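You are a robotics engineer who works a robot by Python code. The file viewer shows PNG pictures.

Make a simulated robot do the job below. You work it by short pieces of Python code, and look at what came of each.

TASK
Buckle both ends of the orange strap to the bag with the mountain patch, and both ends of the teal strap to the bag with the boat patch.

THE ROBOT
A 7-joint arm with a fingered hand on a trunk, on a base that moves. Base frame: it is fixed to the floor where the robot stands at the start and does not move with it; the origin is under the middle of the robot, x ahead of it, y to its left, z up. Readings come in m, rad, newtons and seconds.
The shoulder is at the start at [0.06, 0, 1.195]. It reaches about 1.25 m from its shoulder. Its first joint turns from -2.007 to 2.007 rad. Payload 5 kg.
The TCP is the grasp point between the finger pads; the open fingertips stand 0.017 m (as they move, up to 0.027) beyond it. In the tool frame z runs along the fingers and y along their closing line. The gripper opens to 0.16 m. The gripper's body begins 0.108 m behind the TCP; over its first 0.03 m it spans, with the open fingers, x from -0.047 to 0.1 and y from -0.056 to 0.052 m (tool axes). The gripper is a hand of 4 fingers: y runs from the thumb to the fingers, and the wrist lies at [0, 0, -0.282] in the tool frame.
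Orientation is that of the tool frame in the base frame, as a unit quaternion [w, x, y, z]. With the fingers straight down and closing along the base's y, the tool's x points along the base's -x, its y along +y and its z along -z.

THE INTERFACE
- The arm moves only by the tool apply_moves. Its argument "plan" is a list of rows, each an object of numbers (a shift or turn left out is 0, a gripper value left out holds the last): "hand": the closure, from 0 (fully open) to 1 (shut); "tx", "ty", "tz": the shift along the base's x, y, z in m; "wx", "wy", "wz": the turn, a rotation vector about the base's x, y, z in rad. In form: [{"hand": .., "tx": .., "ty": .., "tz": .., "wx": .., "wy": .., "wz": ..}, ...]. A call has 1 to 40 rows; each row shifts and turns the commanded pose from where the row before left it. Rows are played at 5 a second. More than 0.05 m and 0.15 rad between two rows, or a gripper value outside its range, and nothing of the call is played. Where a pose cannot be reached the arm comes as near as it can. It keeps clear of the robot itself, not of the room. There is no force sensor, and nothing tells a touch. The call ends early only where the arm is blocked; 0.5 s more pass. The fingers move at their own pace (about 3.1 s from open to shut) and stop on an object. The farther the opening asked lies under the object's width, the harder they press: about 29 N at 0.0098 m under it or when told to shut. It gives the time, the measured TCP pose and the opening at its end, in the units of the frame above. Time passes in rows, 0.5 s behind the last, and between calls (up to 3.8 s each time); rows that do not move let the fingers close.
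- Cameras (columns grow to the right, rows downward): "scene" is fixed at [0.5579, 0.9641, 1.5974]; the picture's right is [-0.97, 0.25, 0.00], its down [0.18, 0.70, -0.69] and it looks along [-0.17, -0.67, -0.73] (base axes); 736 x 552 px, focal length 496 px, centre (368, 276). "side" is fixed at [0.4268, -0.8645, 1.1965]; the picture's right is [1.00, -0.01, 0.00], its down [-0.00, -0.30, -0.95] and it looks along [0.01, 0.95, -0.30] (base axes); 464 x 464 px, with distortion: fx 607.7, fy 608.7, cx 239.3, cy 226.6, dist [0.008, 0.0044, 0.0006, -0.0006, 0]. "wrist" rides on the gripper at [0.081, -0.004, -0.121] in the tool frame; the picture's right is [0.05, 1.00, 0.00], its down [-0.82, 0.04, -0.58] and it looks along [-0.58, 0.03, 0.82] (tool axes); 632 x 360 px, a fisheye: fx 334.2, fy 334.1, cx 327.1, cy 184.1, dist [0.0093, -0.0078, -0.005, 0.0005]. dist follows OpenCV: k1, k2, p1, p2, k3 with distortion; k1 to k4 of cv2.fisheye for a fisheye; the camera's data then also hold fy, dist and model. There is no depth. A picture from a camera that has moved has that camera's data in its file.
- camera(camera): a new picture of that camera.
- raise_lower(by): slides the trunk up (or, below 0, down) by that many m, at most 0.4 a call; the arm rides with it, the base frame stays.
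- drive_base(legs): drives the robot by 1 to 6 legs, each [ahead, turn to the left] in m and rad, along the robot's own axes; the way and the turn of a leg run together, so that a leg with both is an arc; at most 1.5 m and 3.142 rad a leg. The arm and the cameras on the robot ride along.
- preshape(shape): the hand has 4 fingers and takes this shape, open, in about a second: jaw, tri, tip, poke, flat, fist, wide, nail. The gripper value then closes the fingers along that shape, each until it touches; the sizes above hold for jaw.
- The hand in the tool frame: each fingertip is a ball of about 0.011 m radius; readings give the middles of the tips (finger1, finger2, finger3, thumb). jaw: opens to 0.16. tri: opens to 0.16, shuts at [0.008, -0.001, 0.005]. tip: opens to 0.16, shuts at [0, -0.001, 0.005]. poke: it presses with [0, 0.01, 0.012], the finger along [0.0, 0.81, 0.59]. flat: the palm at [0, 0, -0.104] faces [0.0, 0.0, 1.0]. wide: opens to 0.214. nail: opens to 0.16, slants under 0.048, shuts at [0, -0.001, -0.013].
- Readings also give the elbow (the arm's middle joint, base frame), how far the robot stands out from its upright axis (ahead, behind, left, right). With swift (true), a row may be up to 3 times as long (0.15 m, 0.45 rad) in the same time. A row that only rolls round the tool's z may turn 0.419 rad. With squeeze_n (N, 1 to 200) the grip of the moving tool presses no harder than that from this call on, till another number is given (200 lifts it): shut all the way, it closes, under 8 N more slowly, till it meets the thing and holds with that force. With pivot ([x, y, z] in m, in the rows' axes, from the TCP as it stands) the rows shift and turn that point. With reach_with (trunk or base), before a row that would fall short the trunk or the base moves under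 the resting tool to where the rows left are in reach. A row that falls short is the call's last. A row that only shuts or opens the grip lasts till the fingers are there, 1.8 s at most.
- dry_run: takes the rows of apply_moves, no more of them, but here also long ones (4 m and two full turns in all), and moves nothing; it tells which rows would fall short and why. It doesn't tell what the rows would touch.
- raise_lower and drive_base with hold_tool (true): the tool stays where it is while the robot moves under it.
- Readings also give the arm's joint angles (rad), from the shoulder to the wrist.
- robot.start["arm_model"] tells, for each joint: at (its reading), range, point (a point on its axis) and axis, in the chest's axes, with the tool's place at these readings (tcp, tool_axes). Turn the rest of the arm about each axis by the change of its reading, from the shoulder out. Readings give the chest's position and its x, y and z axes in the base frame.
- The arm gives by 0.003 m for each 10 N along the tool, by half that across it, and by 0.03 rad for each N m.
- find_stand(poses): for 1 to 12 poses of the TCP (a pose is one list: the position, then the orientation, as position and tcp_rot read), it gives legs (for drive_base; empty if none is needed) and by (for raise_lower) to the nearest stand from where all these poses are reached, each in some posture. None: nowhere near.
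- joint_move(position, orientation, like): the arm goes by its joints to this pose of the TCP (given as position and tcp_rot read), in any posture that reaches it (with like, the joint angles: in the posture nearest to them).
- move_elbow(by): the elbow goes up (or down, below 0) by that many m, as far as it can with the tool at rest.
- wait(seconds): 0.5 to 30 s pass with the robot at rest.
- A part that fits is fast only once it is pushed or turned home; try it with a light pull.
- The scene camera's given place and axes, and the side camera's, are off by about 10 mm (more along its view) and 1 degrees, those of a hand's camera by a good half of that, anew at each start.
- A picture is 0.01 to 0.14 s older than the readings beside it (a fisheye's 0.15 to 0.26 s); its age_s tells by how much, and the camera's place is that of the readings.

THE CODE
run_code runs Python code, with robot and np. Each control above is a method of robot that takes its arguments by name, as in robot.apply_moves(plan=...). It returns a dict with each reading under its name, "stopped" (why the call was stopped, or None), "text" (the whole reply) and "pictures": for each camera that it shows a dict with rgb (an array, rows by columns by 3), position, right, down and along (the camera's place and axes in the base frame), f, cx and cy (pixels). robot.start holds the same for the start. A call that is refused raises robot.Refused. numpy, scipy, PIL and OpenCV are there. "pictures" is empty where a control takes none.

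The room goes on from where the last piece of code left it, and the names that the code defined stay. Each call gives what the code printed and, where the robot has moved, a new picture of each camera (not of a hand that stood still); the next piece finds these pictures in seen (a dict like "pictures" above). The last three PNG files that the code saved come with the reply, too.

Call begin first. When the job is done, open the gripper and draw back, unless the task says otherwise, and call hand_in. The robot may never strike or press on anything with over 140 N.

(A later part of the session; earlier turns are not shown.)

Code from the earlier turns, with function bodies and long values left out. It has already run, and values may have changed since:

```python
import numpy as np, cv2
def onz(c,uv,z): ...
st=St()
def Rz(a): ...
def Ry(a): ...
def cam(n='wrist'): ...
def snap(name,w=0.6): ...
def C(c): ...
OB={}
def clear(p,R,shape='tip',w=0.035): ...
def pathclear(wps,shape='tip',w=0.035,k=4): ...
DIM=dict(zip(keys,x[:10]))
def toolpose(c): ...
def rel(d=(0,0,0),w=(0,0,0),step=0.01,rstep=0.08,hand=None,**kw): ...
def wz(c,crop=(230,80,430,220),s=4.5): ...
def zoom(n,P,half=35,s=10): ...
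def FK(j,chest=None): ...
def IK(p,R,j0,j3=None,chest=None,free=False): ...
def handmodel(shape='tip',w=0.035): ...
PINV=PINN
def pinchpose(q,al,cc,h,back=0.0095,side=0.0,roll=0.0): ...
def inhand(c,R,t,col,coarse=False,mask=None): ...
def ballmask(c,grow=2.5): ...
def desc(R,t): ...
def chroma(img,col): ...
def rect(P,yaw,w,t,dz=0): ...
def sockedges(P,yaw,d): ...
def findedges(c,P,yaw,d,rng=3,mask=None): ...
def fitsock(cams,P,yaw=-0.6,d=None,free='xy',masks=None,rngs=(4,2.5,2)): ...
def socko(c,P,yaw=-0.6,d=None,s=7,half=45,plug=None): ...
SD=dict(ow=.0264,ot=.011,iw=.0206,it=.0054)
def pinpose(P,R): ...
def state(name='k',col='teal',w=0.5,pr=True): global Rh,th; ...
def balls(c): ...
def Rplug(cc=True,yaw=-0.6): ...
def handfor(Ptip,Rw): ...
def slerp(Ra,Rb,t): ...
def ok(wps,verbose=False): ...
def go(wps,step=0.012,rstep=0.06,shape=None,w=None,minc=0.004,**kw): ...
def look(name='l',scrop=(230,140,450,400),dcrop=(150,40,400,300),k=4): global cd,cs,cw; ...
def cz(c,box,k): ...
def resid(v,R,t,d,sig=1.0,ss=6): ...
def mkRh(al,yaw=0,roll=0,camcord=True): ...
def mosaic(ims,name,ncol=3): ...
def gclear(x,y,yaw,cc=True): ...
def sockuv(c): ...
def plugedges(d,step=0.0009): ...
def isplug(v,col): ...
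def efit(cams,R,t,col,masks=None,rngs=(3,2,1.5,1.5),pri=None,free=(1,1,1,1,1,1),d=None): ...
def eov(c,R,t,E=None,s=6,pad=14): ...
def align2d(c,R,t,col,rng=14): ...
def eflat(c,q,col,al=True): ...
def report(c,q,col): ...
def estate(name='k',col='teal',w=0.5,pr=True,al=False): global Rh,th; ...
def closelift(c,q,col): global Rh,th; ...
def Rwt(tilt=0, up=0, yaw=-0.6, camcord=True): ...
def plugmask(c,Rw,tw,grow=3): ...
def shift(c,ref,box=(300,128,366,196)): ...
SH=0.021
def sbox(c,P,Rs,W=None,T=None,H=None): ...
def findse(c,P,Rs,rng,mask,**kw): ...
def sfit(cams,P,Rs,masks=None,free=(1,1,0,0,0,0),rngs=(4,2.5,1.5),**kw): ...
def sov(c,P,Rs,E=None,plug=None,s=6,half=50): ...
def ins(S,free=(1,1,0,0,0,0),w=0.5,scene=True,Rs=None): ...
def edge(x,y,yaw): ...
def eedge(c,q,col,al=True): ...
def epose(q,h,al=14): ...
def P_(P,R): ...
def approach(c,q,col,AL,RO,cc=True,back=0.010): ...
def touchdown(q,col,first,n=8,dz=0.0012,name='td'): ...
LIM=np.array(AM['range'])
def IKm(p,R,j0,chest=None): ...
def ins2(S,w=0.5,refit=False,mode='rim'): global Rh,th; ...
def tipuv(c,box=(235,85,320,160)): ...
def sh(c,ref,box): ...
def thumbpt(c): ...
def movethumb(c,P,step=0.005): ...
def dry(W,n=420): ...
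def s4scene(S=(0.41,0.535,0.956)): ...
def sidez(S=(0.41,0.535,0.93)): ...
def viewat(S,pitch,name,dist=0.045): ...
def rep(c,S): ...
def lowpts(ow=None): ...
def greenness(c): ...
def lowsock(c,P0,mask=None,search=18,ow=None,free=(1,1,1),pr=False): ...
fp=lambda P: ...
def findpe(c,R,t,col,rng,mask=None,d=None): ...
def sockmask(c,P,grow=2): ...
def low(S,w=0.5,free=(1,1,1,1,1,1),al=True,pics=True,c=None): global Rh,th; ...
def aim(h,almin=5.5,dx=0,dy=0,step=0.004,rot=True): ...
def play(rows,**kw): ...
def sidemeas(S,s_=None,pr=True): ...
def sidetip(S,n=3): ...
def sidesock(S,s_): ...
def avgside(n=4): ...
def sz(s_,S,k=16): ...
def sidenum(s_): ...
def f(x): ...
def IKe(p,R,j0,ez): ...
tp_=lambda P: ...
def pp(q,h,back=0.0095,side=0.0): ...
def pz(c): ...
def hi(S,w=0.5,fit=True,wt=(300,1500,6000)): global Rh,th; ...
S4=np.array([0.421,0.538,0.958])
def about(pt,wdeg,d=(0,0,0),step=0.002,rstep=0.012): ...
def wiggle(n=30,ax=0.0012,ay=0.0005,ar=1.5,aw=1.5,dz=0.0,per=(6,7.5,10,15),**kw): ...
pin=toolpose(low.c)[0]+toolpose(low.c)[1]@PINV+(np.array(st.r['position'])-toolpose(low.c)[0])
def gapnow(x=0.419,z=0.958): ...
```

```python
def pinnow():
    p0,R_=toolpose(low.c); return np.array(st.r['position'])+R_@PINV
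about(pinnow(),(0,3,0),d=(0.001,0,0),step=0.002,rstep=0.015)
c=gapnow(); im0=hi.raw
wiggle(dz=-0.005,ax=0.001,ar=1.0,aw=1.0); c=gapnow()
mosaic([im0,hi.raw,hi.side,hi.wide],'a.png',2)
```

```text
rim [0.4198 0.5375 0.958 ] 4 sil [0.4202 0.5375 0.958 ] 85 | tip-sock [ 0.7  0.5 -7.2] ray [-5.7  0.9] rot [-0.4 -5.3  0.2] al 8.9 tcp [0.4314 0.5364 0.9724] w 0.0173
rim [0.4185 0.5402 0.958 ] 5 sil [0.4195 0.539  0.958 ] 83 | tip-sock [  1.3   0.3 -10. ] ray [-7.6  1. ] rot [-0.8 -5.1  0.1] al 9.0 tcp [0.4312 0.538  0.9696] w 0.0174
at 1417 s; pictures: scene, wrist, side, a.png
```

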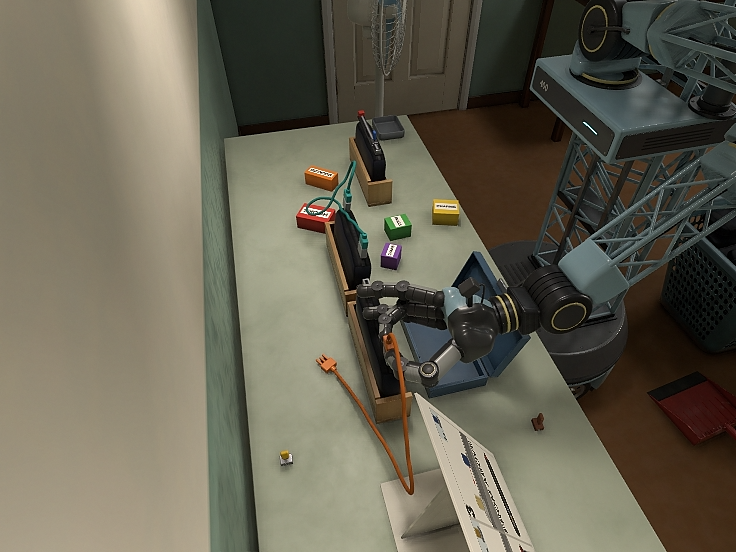

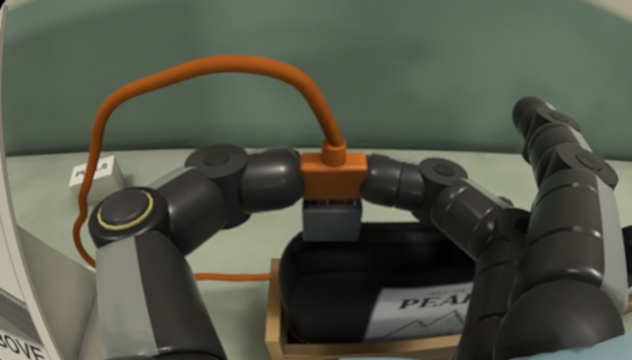

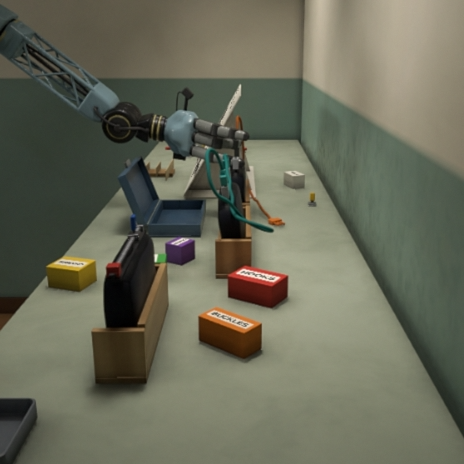

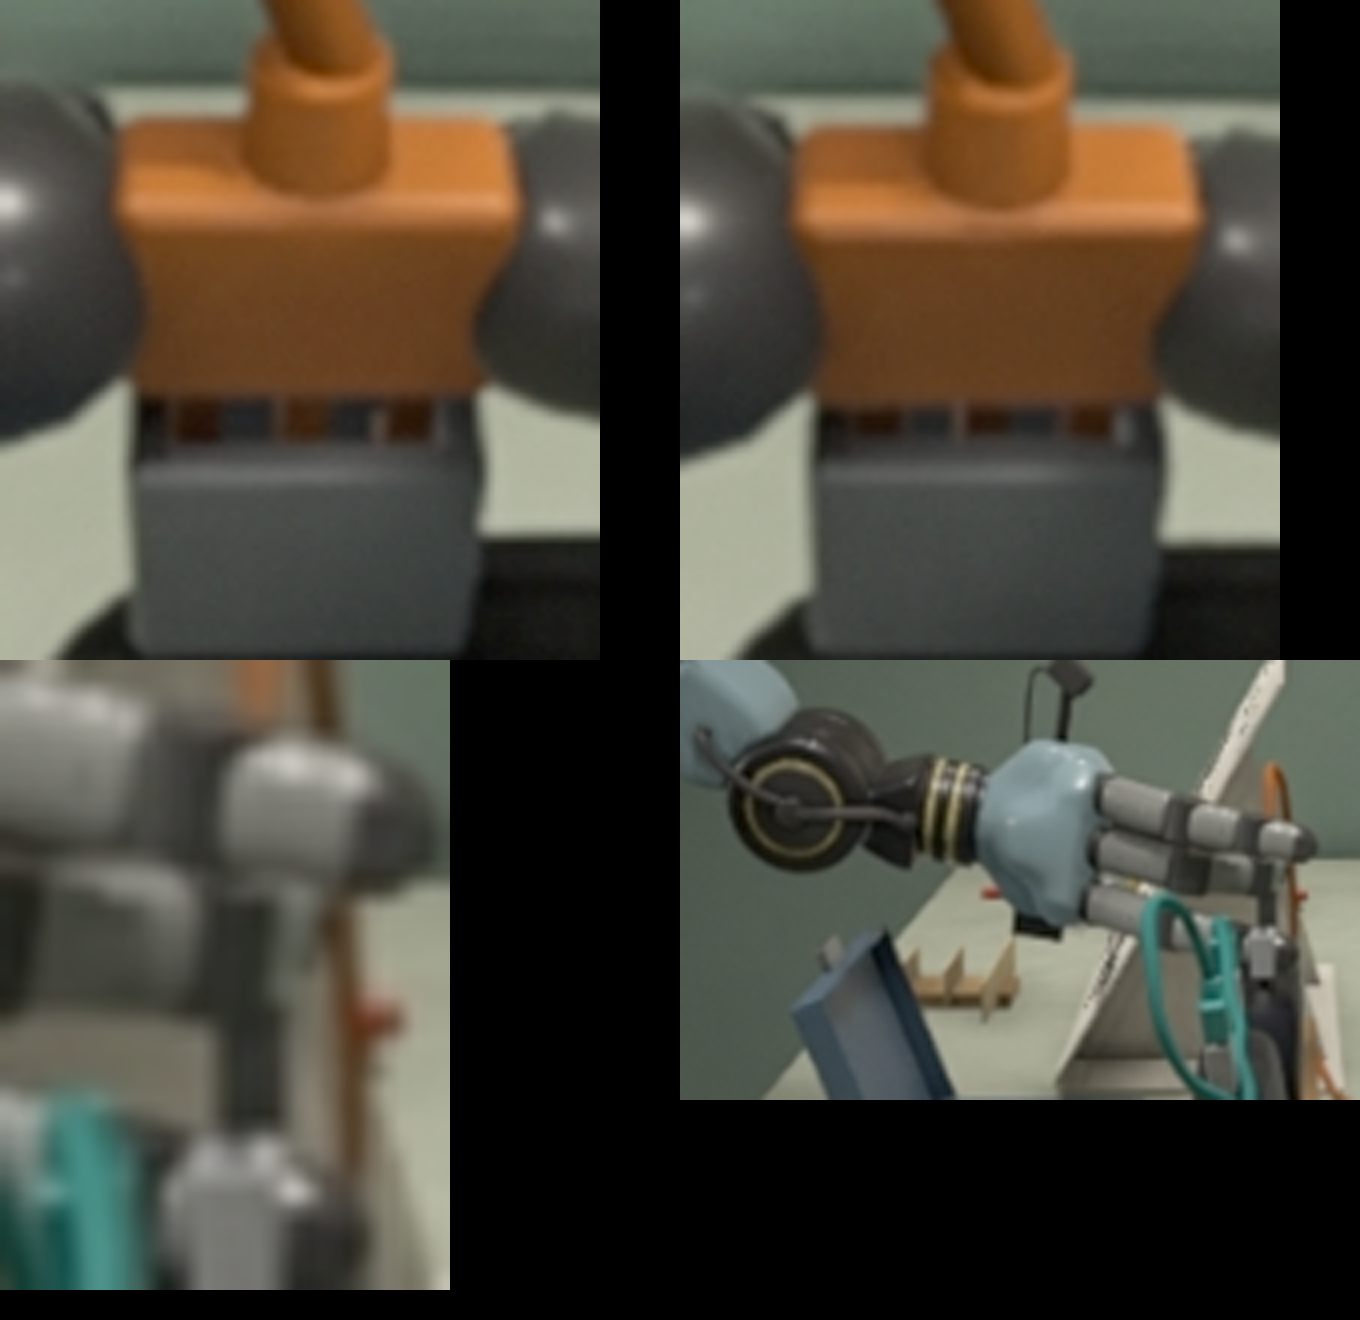

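```python
print(DIM,SD,SH)
rel((0,0,0.002)); 
play([dict(hand=0.83)]+[dict()]*0); print(st.r['gripper_width'],st.r['fingertips'],st.r['position'])
c=snap('i',0.5); im0=wz(c,(260,130,400,290),4)
rel((0.0003,0,0.0055),step=0.003); c=snap('i',0.5); im1=wz(c,(260,130,400,290),4); print(st.r['position'])
mosaic([im0,im1],'a.png',2)
```

```text
{'W': np.float64(0.026196401259166564), 'L': np.float64(0.017126485064999405), 'T': np.float64(0.009623060292454216), 'pl': np.float64(0.017658135374677607), 'pm': np.float64(0.01612709932739496), 'pw': np.float64(0.0032295027682045386), 'pt': np.float64(0.003501592814330423), 'ps': np.float64(0.008008713877091593), 'nr': np.float64(0.0044865944874424), 'nl': np.float64(0.0075643406990864)} {'ow': 0.0264, 'ot': 0.011, 'iw': 0.0206, 'it': 0.0054} 0.021
0.0261 [[0.0303, 0.0953, 0.0043], [0.0, 0.0232, -0.0112], [-0.0301, 0.0955, 0.0044], [-0.0005, -0.0274, -0.0131]] [0.4316, 0.5388, 0.969]
[0.432, 0.5374, 0.9721]
at 1421 s; pictures: scene, wrist, side, a.png
```

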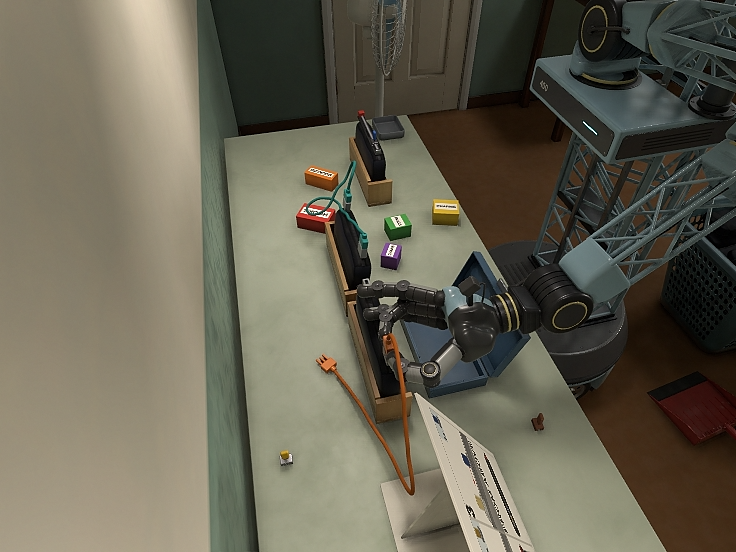

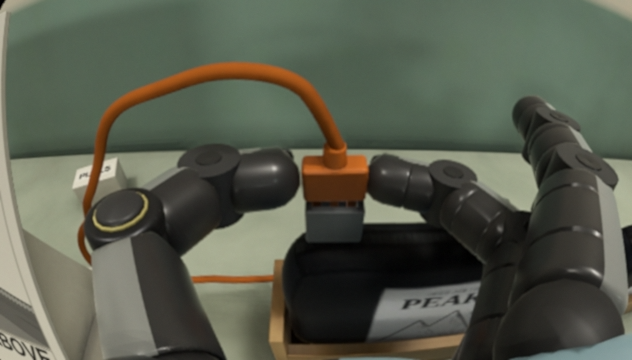

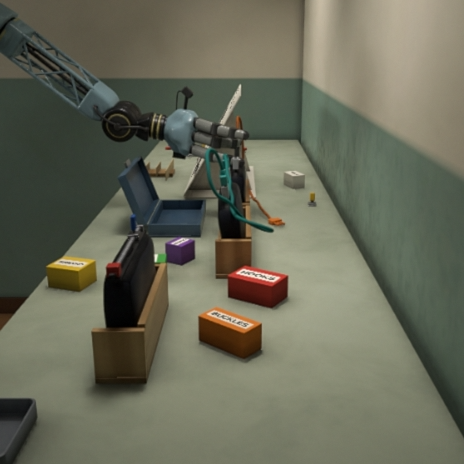

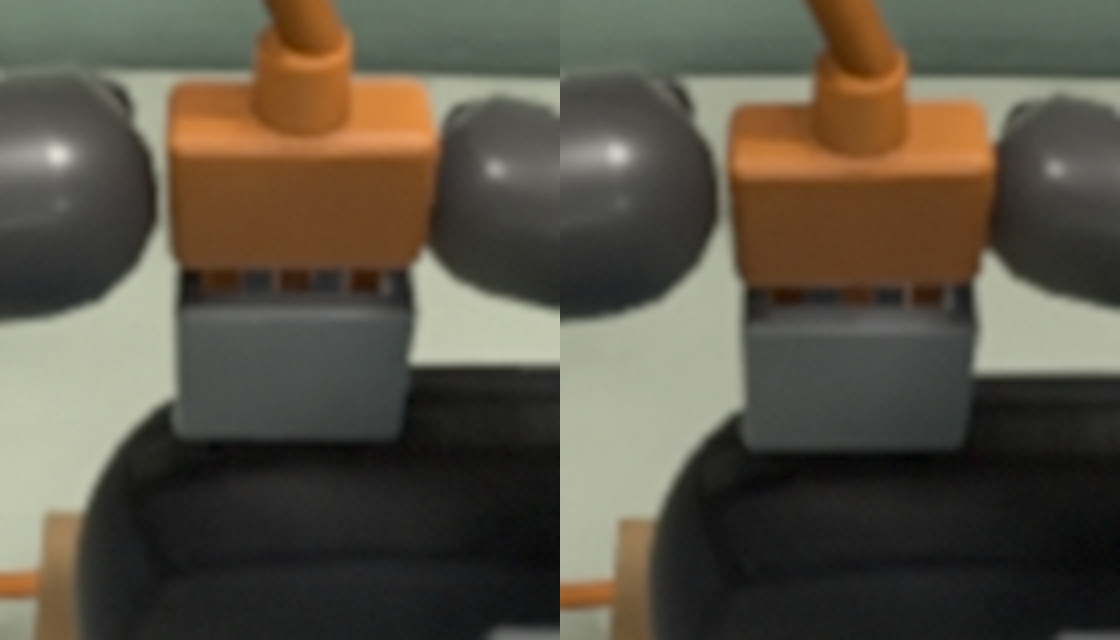

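```python
c=snap('i',0.5); low.c=c
about(pinnow(),(-5,0,0),d=(0,-0.0005,0.0015),step=0.002,rstep=0.03)
c=snap('i',0.5); im0=wz(c,(260,130,400,290),4); print(st.r['position'])
play([dict(hand=1.0)],squeeze_n=12); print(st.r['gripper_width'])
play([dict(hand=1.0)],squeeze_n=27); print(st.r['gripper_width'],st.r['position'])
c=snap('i',0.5); im1=wz(c,(260,130,400,290),4); low.c=c
mosaic([im0,im1],'a.png',2)
```

```text
[0.4331, 0.5377, 0.9756]
0.0241
0.0209 [0.4332, 0.5377, 0.9755]
at 1425 s; pictures: scene, wrist, side, a.png
```

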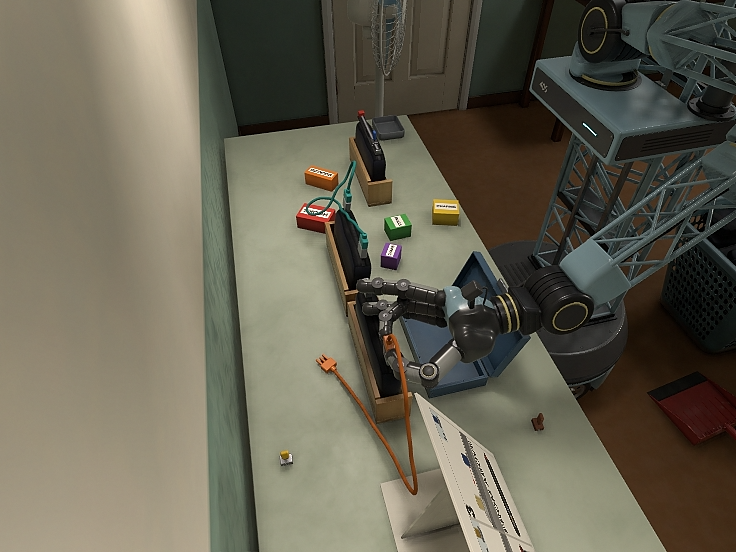

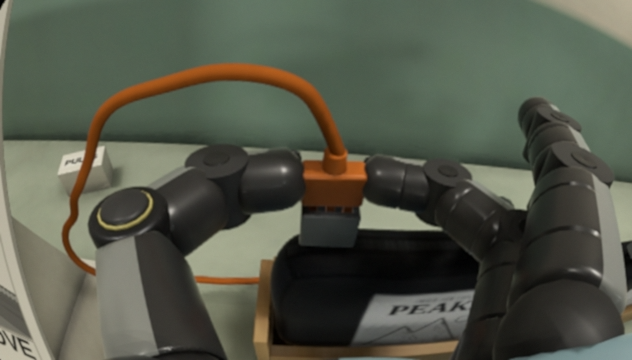

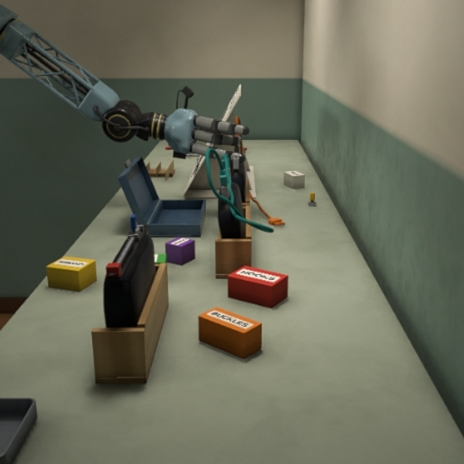

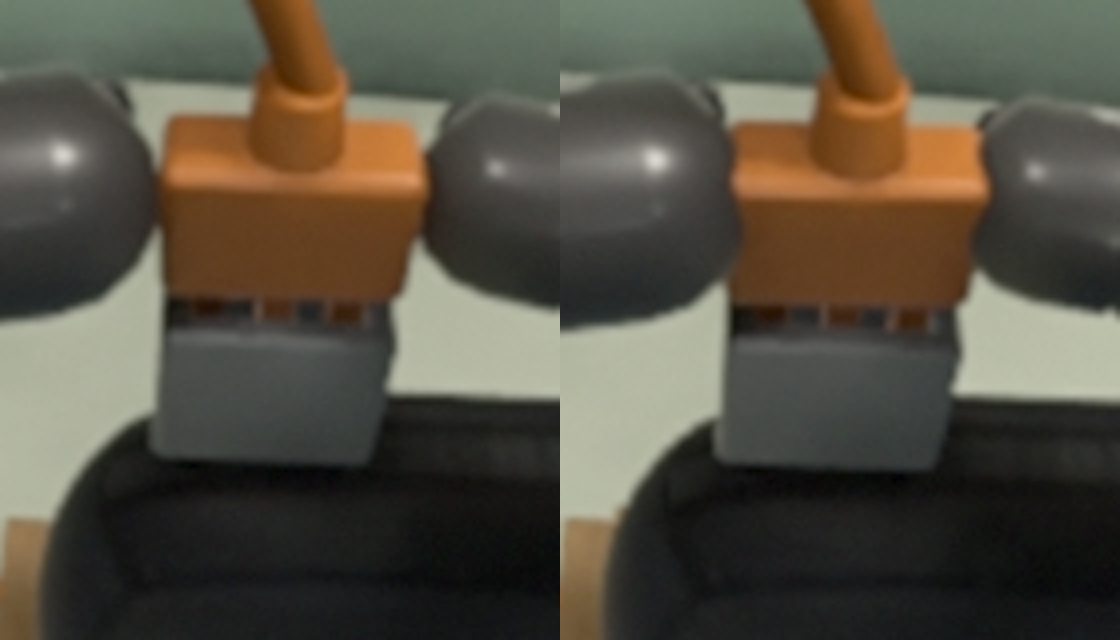

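```python
ims=[]
for k in range(4):
    rel((-0.00005,0,-0.002),step=0.002); c=snap('i',0.5); ims.append(wz(c,(270,135,390,265),5)); print(st.r['position'],st.r['gripper_width'])
    if st.r['gripper_width']<0.016: break
mosaic(ims,'a.png',2)
```

```text
[0.4333, 0.5379, 0.9753] 0.0209
[0.4332, 0.5384, 0.9732] 0.0209
[0.433, 0.5384, 0.9728] 0.0209
[0.433, 0.5368, 0.9717] 0.0209
at 1430 s; pictures: scene, wrist, side, a.png
```

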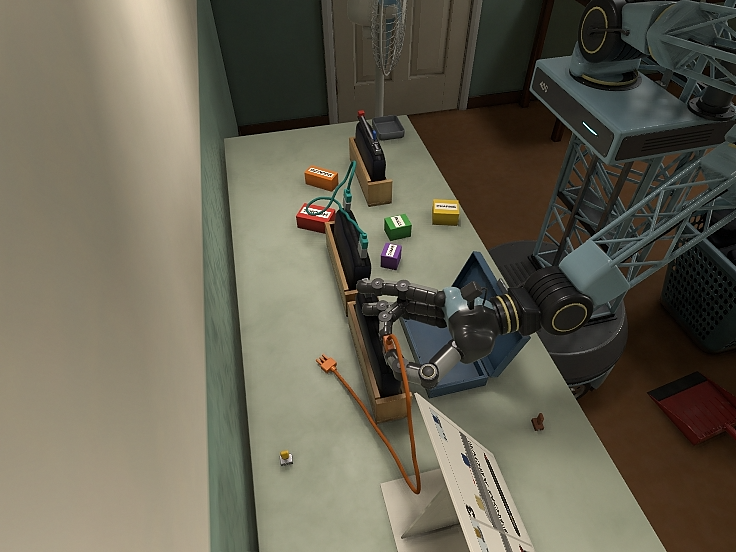

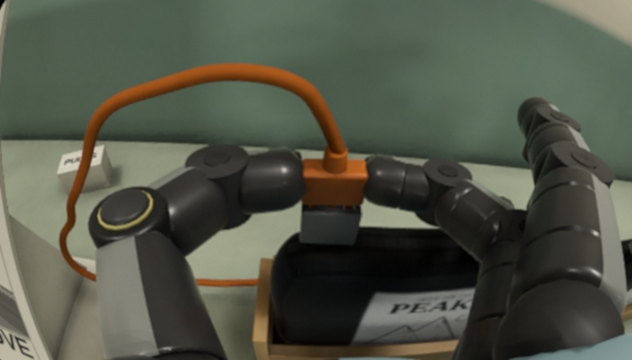

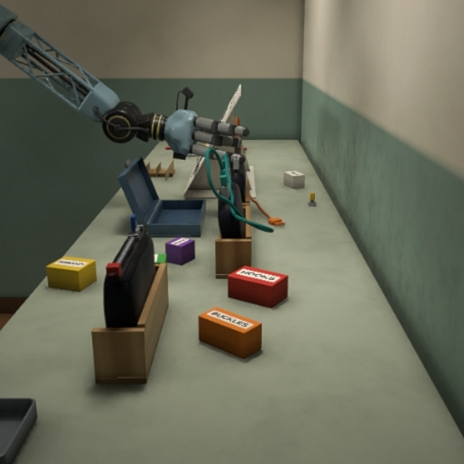

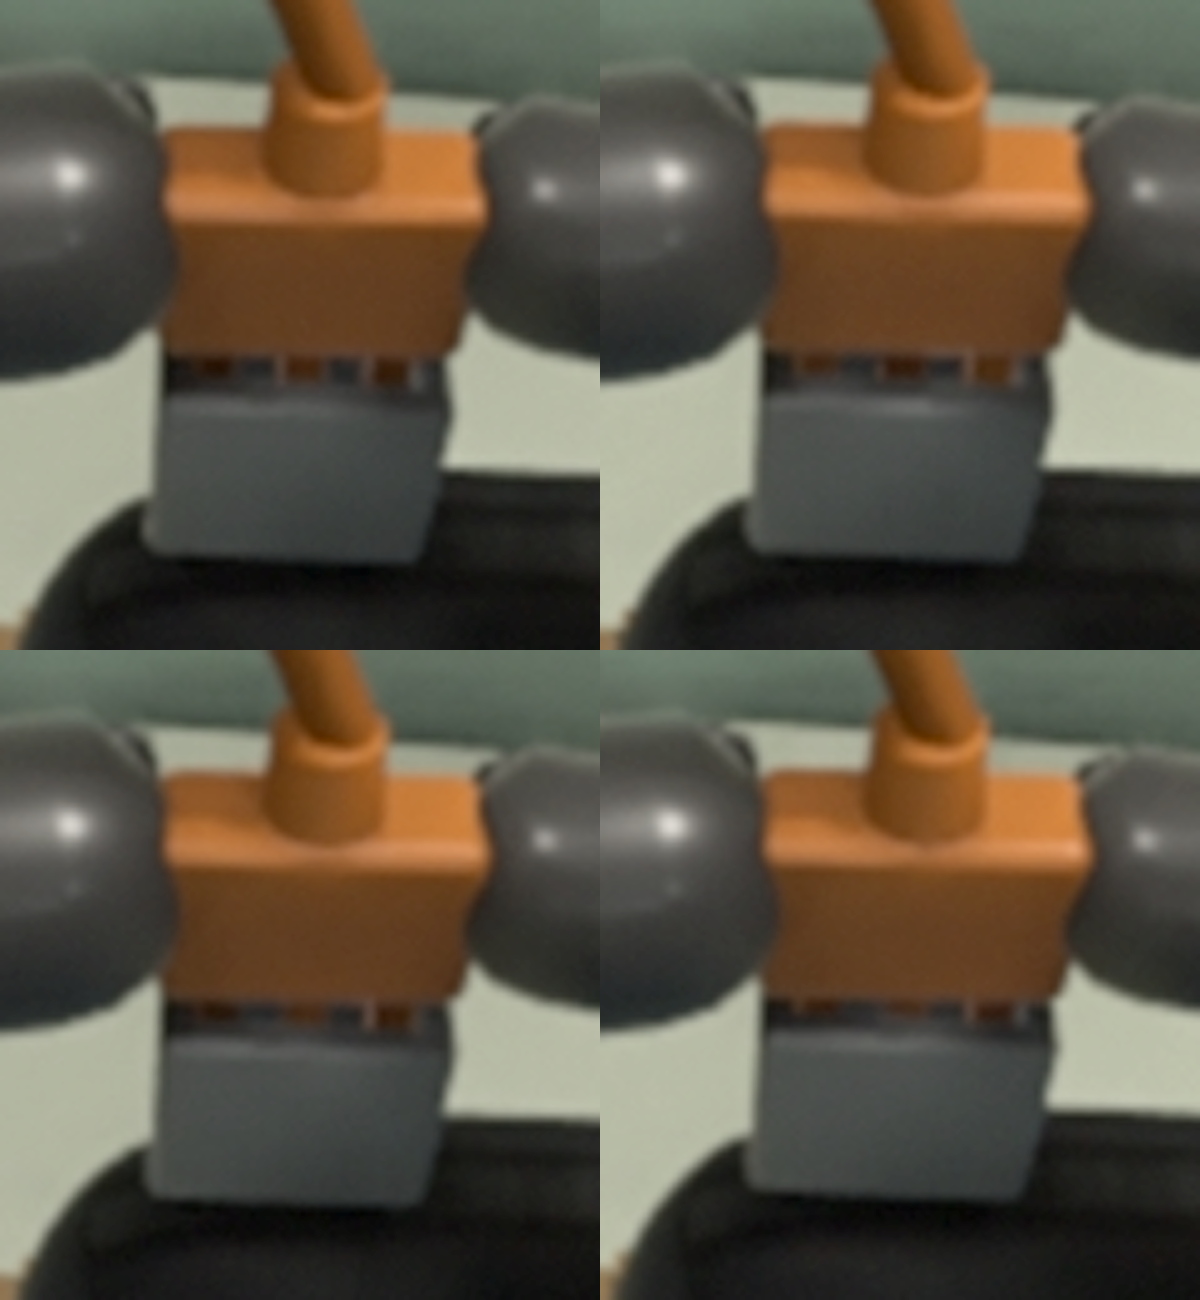

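```python
ims=[]
for k in range(3):
    rel((0,0,-0.0015),step=0.002); c=snap('i',0.5); ims.append(wz(c,(270,135,390,265),5)); print(st.r['position'],st.r['gripper_width'])
    if st.r['gripper_width']<0.016 or st.r['position'][2]<0.9675: break
mosaic(ims,'a.png',2)
```

```text
[0.4331, 0.5376, 0.9718] 0.0209
[0.4336, 0.5371, 0.9692] 0.0209
[0.4326, 0.5381, 0.9675] 0.0209
at 1433 s; pictures: scene, wrist, side, a.png
```

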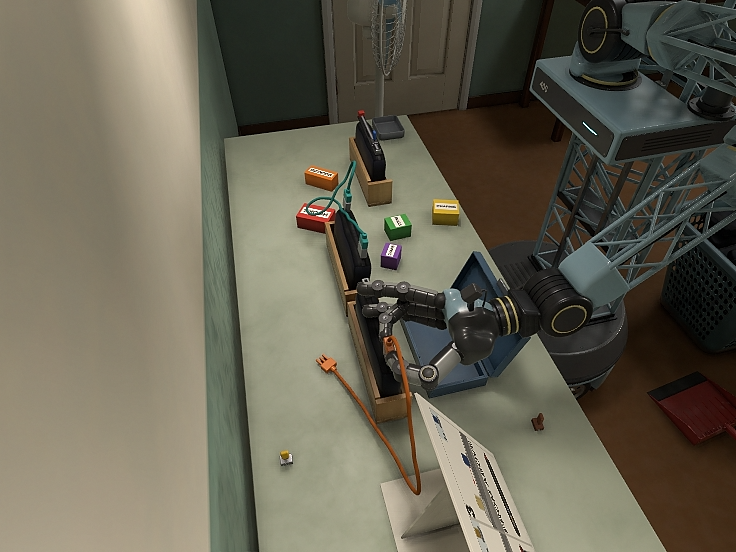

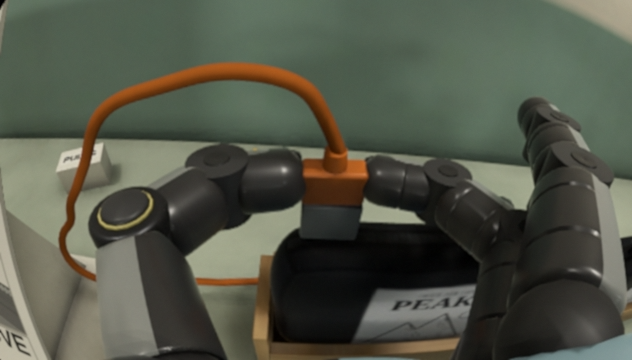

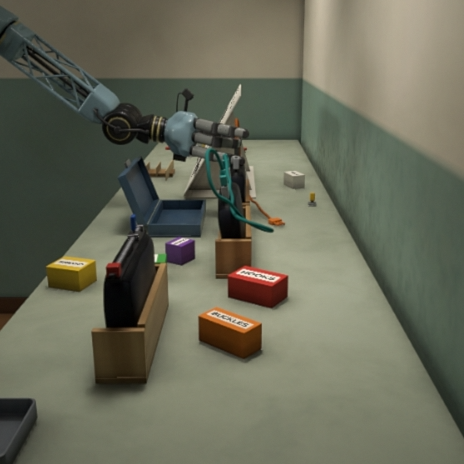

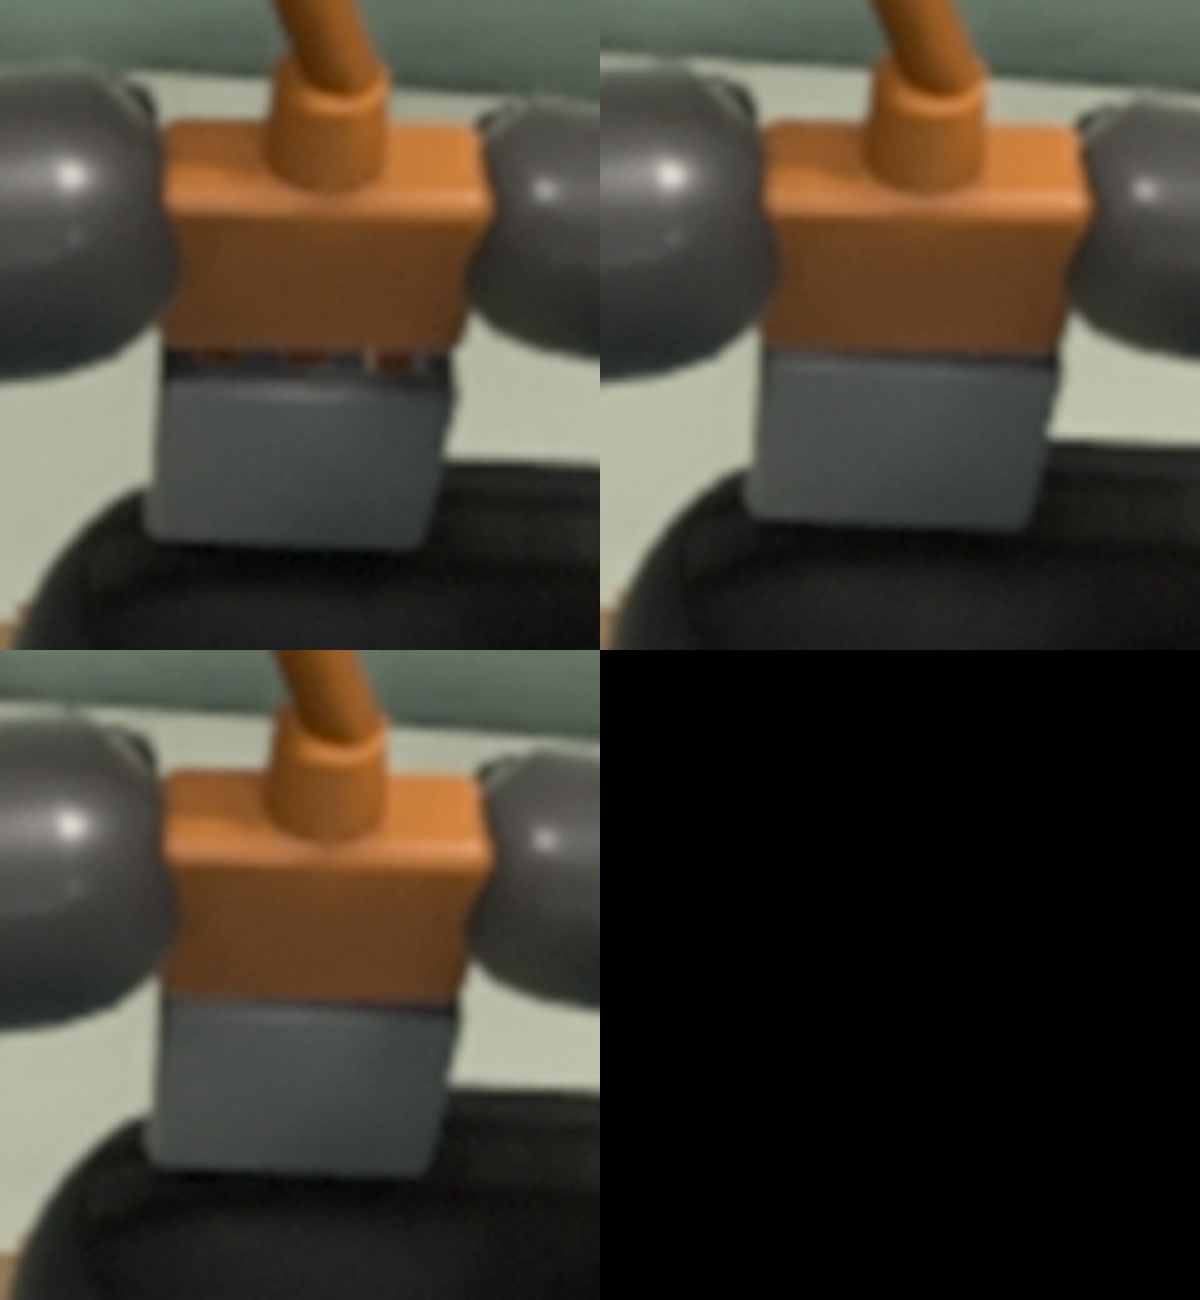

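```python
ims=[]
low.c=c
about(pinnow(),(1.2,0,0),d=(0,0,-0.0015),rstep=0.011); c=snap('i',0.5); ims.append(wz(c,(270,135,390,265),5)); print(st.r['position'],st.r['gripper_width'])
rel((0,0,0.007),step=0.003); c=snap('i',0.5); ims.append(wz(c,(270,135,390,265),5)); print(st.r['position'],st.r['gripper_width'])
rel((0,0,0.010),step=0.003); c=snap('i',0.5); ims.append(wz(c,(270,135,390,265),5)); print(st.r['position'],st.r['gripper_width'])
mosaic(ims,'a.png',2)
```

```text
[0.4325, 0.5378, 0.9687] 0.0209
[0.4331, 0.5389, 0.9699] 0.0209
[0.4333, 0.5383, 0.9776] 0.0209
at 1437 s; pictures: scene, wrist, side, a.png
```

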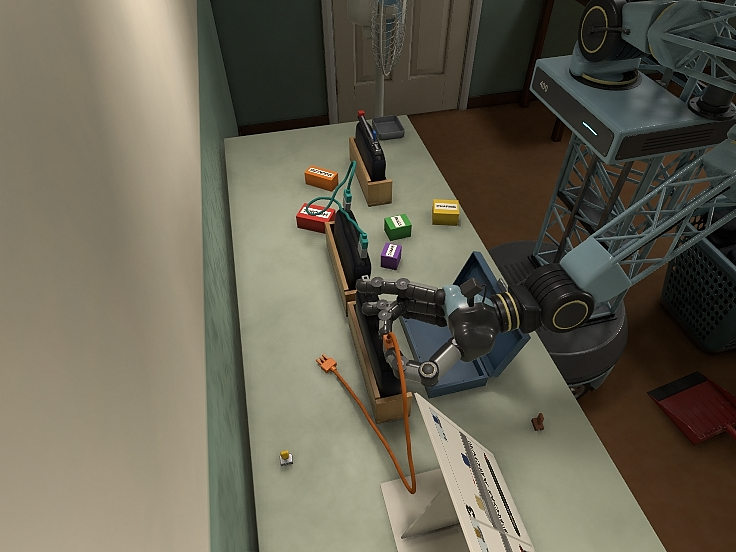

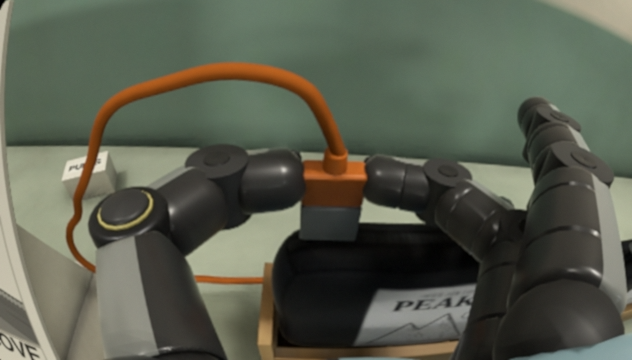

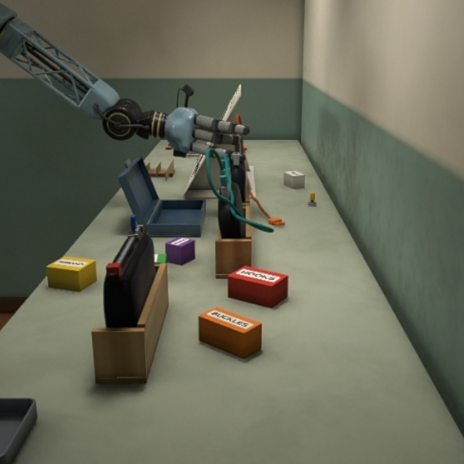

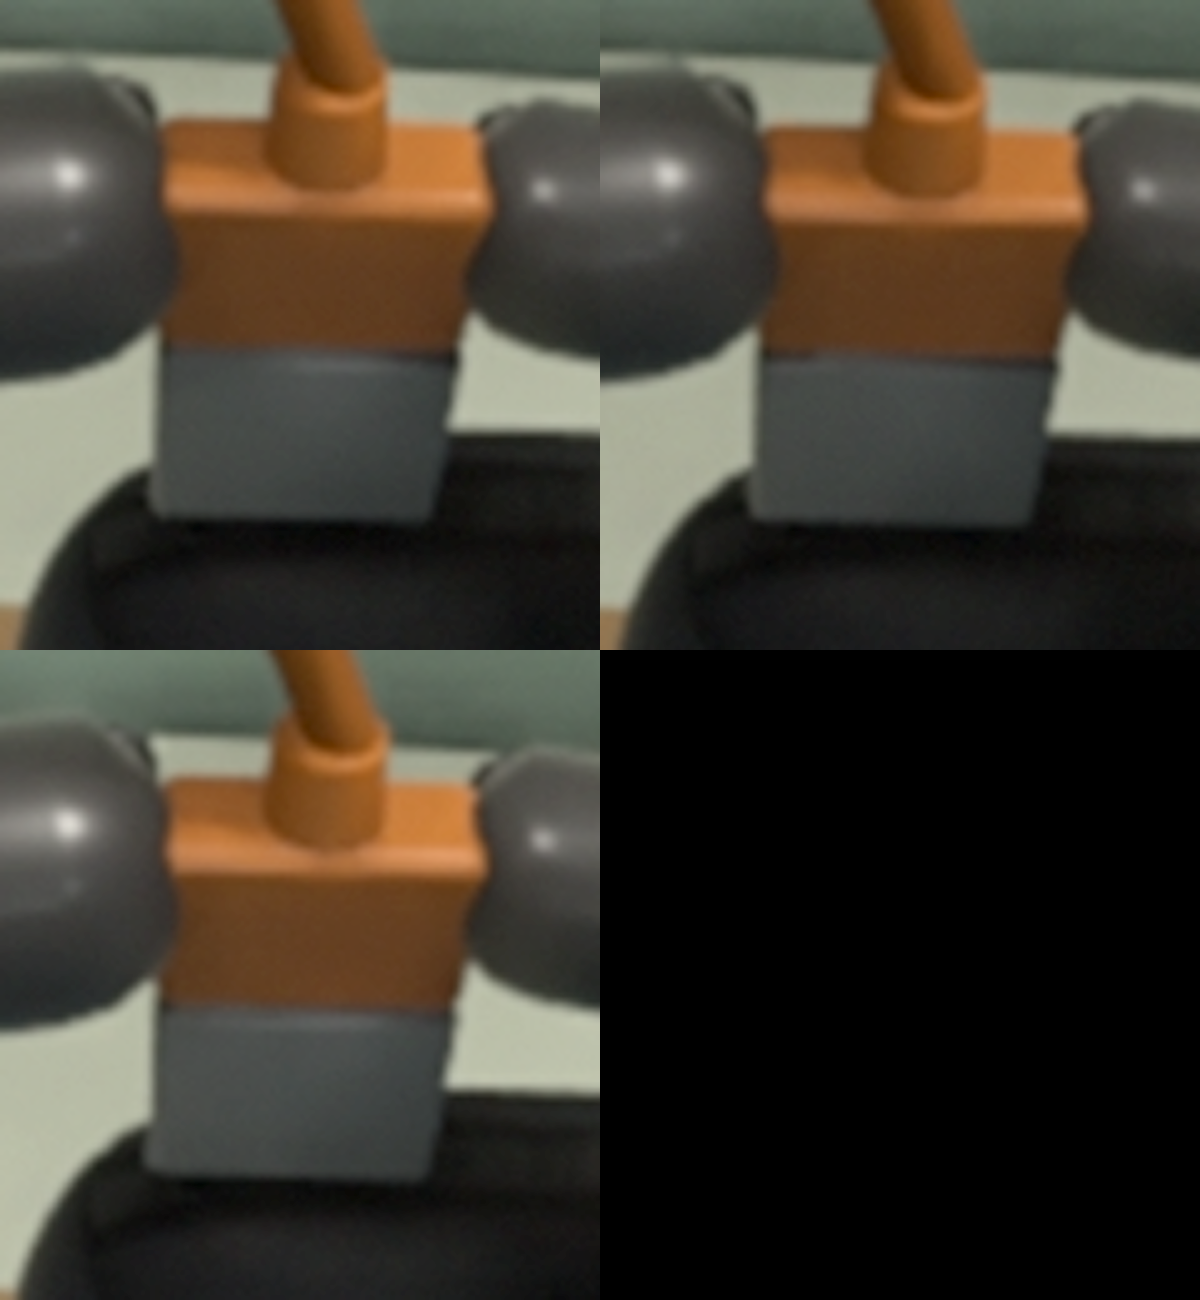

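```python
rel((0.002,0,-0.0105),step=0.003); print(st.r['position'])
play([dict(hand=0.78)]); print(st.r['gripper_width'],st.r['fingertips'])
rel((-0.045,0,0.012),step=0.008)
rel((-0.02,0,0.06),step=0.012)
print(st.r['position'],st.r['joint angles'])
sc=cam('scene'); mosaic([wz(sc,(260,260,460,520),4)],'a.png',1)
```

```text
[0.4341, 0.5389, 0.9692]
0.0366 [[0.0301, 0.1258, -0.0149], [0.0007, 0.0279, -0.0126], [-0.0295, 0.1222, -0.0134], [0.0, -0.0296, -0.0142]]
[0.3695, 0.5396, 1.0387] [-1.663, 1.154, -0.925, 1.813, 1.545, -0.546, 1.285]
at 1444 s; pictures: scene, wrist, side, a.png
```

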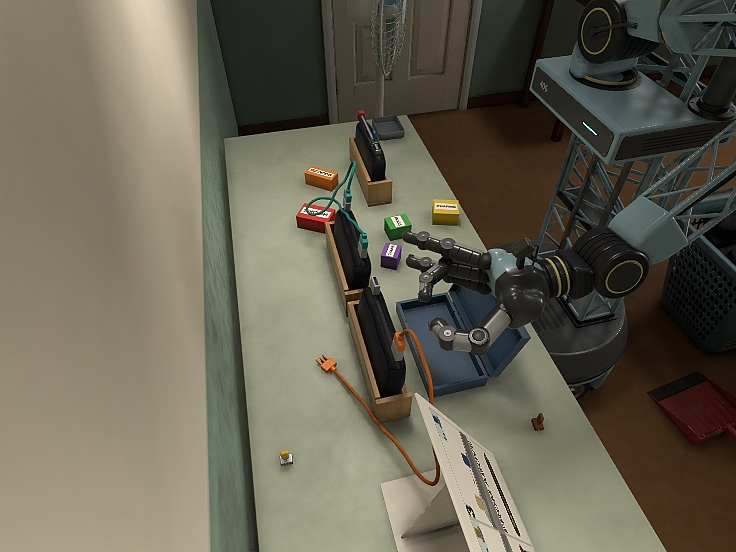

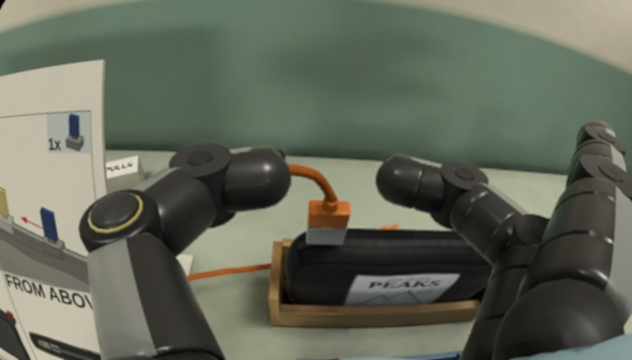

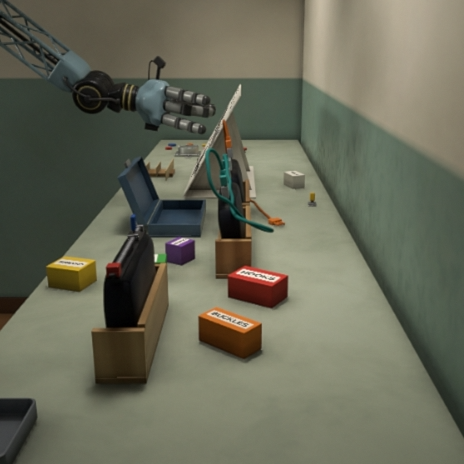

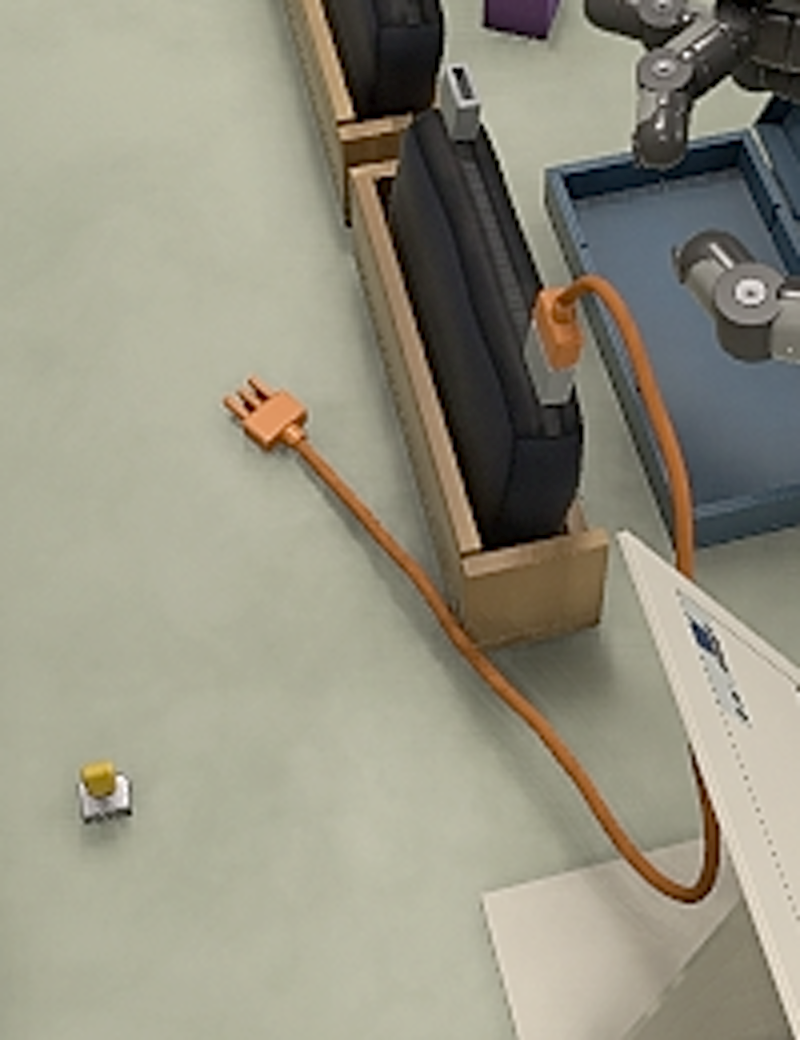

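```python
print(LIM)
sc=cam('scene'); cs=C(sc)
pb=onz(cs,(329,365),0.81); pt=onz(cs,(320.5,358.5),0.805); print(pb,pt)
pb=np.ravel(pb); pt=np.ravel(pt); yw=np.degrees(np.arctan2(*(pt-pb)[[1,0]])); a=(pt-pb)/np.linalg.norm(pt-pb)
q0=np.array([*(pb+a*0.0085)[:2],yw]); print(q0)
try:
    qO2,rms,n=eflat(sc,q0,'orange',al=False); print(qO2,rms,n)
except Exception as e: print('err',e); qO2=q0
```

```text
[[-1.9548  1.9548]
 [-0.3142  2.7053]
 [-2.5656  2.5656]
 [ 0.0349  2.5656]
 [-2.8623  2.8623]
 [-2.0071  2.0071]
 [-3.002   3.002 ]]
[0.5048 0.4458 0.81  ] [0.5173 0.424  0.805 ]
[  0.509    0.4386 -60.2955]
[  0.51     0.4333 -57.5151] 0.3517351188280031 96
at 1444 s; pictures: none, as the robot has not moved
```

```python
OB['O1']=(np.array([0.408,0.538,0.965]),np.array([0.016,0.0135,0.022]),np.eye(3))
def gc(x,y,yaw,al,cc=False,ro=2.5):
    p,R=pinchpose((x,y,yaw),al,cc,-0.0015,roll=ro); out=[]
    for dz in (0,0.04,0.1):
        d=clear(p+[0,0,dz],R,'nail',0.036); d.pop('table'); out.append(min((v[0],k,v[1]) for k,v in d.items()))
    return min(out)
for al in (0,10):
  print('al',al,'   x:',np.arange(0.51,0.611,0.01).round(2))
  for yw in range(-70,41,10):
    print(yw,' '.join('%4.0f'%(1e3*gc(x,0.43,yw,al)[0]) for x in np.arange(0.51,0.611,0.01)),gc(0.53,0.43,yw,al)[1:])
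j=np.array(st.r['joint angles'])
for yw in (-30,0,-90,-135,180):
    p,R=pinchpose((0.55,0.43,yw),10,False,0.0)
    for g in ([-1.0,1.2,-0.9,1.5,1.0,1.2,0],[-1.0,1.2,-0.9,1.5,1.0,1.2,2.5],[-1.0,1.2,-0.9,1.5,1.0,1.2,-2.5],[-1.0,1.2,-0.9,1.5,-2,-1.2,0],[-1.0,1.2,-0.9,1.5,1.5,-1.2,1]):
        print(yw,IKe(p,R,g,1.3))
```

```text
al 0    x: [0.51 0.52 0.53 0.54 0.55 0.56 0.57 0.58 0.59 0.6  0.61]
-70  -40  -41  -43  -37  -33  -29  -19   -9    1   -6  -16 ('standM', np.str_('spare'))
-60  -38  -42  -42  -36  -32  -26  -16   -6    4    1   -9 ('standM', np.str_('spare'))
-50  -39  -43  -40  -33  -29  -20  -10    0    8   -2  -12 ('standM', np.str_('sparetip'))
-40  -43  -39  -31  -26  -19   -9    1    9   -1  -11  -21 ('standM', np.str_('sparetip'))
-30  -32  -26  -18  -11   -4    5   13    3   -7  -17  -27 ('standM', np.str_('spare'))
-20  -19  -17   -7    3   13   19    9   -1  -11  -21  -31 ('standB', np.str_('sparetip'))
-10   -8    2   12   22   27   17    7   -3  -13  -23  -33 ('bagM', np.str_('palm'))
0  -10    0   10   20   27   17    7   -3  -13  -23  -33 ('bagM', np.str_('palm'))
10   -9    1   11   21   30   20   10    0  -10  -20  -30 ('bagM', np.str_('palm'))
20   -7    3   13   23   33   25   15    5   -5  -15  -25 ('bagM', np.str_('palm'))
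30   -6    4   14   24   34   24   14    4   -6  -16  -26 ('bagM', np.str_('palm'))
40   -9    1   11   21   18    8   -2  -12  -22  -32  -42 ('standM', np.str_('thumb'))
al 10    x: [0.51 0.52 0.53 0.54 0.55 0.56 0.57 0.58 0.59 0.6  0.61]
-70  -43  -42  -42  -35  -34  -30  -20  -10    0   -4  -14 ('standM', np.str_('spare'))
-60  -38  -42  -41  -34  -32  -27  -17   -7    3    5   -5 ('standM', np.str_('spare'))
-50  -40  -43  -39  -33  -30  -20  -10   -0   10   12    2 ('standM', np.str_('spare'))
-40  -43  -40  -33  -28  -20  -10    0   10   16    6   -4 ('standM', np.str_('sparetip'))
-30  -35  -28  -21  -13   -5    4   14   22   12    2   -8 ('standM', np.str_('spare'))
-20  -24  -18   -8    2   12   22   29   19    9   -1  -11 ('standB', np.str_('sparetip'))
-10  -27  -17   -7    3   13   23   28   18    8   -2  -12 ('bagM', np.str_('palm'))
0  -28  -19   -9    1   11   21   29   19    9   -1  -11 ('bagM', np.str_('palm'))
10  -28  -19   -9    1   11   21   31   21   11    1   -9 ('bagM', np.str_('palm'))
20  -26  -16   -6    4   14   24   34   24   14    4   -6 ('bagM', np.str_('palm'))
30  -25  -15   -5    5   14   24   15    5   -5  -15  -25 ('bagM', np.str_('palm'))
40  -25  -15   -5    5   15    9   -1  -11  -21  -31  -41 ('bagM', np.str_('palm'))
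-30 (array([-0.705,  1.259, -0.37 ,  0.965,  0.255,  0.876,  2.541]), np.float64(0.0))
-30 (array([-0.705,  1.259, -0.37 ,  0.965,  0.255,  0.876,  2.541]), np.float64(0.0))
-30 (array([-0.705,  1.259, -0.37 ,  0.965,  0.255,  0.876, -3.742]), np.float64(0.0))
-30 (array([-0.705,  1.259, -0.371,  0.965, -2.887, -0.877, -0.601]), np.float64(0.0))
-30 (array([-0.705,  1.259, -0.37 ,  0.965,  0.255,  0.876,  2.541]), np.float64(0.0))
0 (array([-0.807,  1.269, -0.614,  1.072,  0.677,  0.825,  1.758]), np.float64(0.0))
0 (array([-0.807,  1.269, -0.614,  1.072,  0.677,  0.825,  1.758]), np.float64(0.0))
0 (array([-0.807,  1.269, -0.614,  1.072,  0.677,  0.825, -4.526]), np.float64(0.0))
0 (array([-0.807,  1.269, -0.614,  1.072, -2.465, -0.825, -1.384]), np.float64(0.0))
0 (array([-0.807,  1.269, -0.614,  1.072,  0.677,  0.825,  1.758]), np.float64(0.0))
-90 (array([-0.54 ,  1.316,  0.001,  0.761, -0.164,  1.12 ,  3.758]), np.float64(0.2398))
-90 (array([-0.54 ,  1.316,  0.001,  0.761, -0.164,  1.12 ,  3.758]), np.float64(0.2398))
-90 (array([-0.54 ,  1.316,  0.001,  0.761, -0.164,  1.12 , -2.525]), np.float64(0.2398))
-90 (array([-0.54 ,  1.316,  0.001,  0.761, -3.305, -1.12 ,  0.616]), np.float64(0.2397))
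-90 (array([-0.54 ,  1.316,  0.001,  0.761,  2.978, -1.12 ,  0.616]), np.float64(0.2397))
-135 (array([-0.503,  1.346,  0.001,  0.687, -0.051,  1.208, -1.83 ]), np.float64(0.3855))
-135 (array([-0.503,  1.346,  0.001,  0.687, -0.051,  1.208,  4.453]), np.float64(0.3855))
-135 (array([-0.503,  1.346,  0.001,  0.687, -0.051,  1.208, -1.83 ]), np.float64(0.3855))
-135 (array([-0.503,  1.346,  0.001,  0.687, -3.192, -1.208,  1.312]), np.float64(0.3854))
-135 (array([-0.503,  1.346,  0.001,  0.687,  3.091, -1.208,  1.312]), np.float64(0.3854))
180 (array([-0.458,  1.342,  0.001,  0.696,  0.082,  1.195, -1.139]), np.float64(0.3649))
180 (array([-0.458,  1.342,  0.001,  0.696,  0.082,  1.195,  5.144]), np.float64(0.3649))
180 (array([-0.458,  1.342,  0.001,  0.696,  0.082,  1.195, -1.139]), np.float64(0.3649))
180 (array([-0.458,  1.342,  0.001,  0.696, -3.06 , -1.195,  2.002]), np.float64(0.3648))
180 (array([-0.458,  1.342,  0.001,  0.696,  3.223, -1.195,  2.002]), np.float64(0.3648))
at 1444 s; pictures: none, as the robot has not moved
```

```python
play([dict(hand=0.97)],squeeze_n=5); print(st.r['gripper_width'],st.r['fingertips'])
Rn=st.R.copy(); W=[(np.array([0.372,0.5385,0.9675]),Rn)]
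pathclear(W,'nail',0.006); go(W,step=0.012)
W=[(np.array([0.416,0.5385,0.9675]),Rn)]; go(W,step=0.004)
c=snap('i',0.5); sd=avgside(2); print(st.r['position'])
mosaic([wz(c,(250,120,410,300),4),wz(sd,(200,110,270,190),9)],'a.png',2)
```

```text
0.0058 [[0.03, 0.1228, -0.0119], [0.0002, 0.0117, -0.011], [-0.0296, 0.1245, -0.0133], [0.0, -0.0165, -0.0132]]
 leg 0 O1 0.020(thumbtip), lid 0.021(palm), bagM 0.021(sparein), S4 0.042(fingertip)
[0.4136, 0.5376, 0.9703]
at 1451 s; pictures: scene, wrist, side, a.png
```

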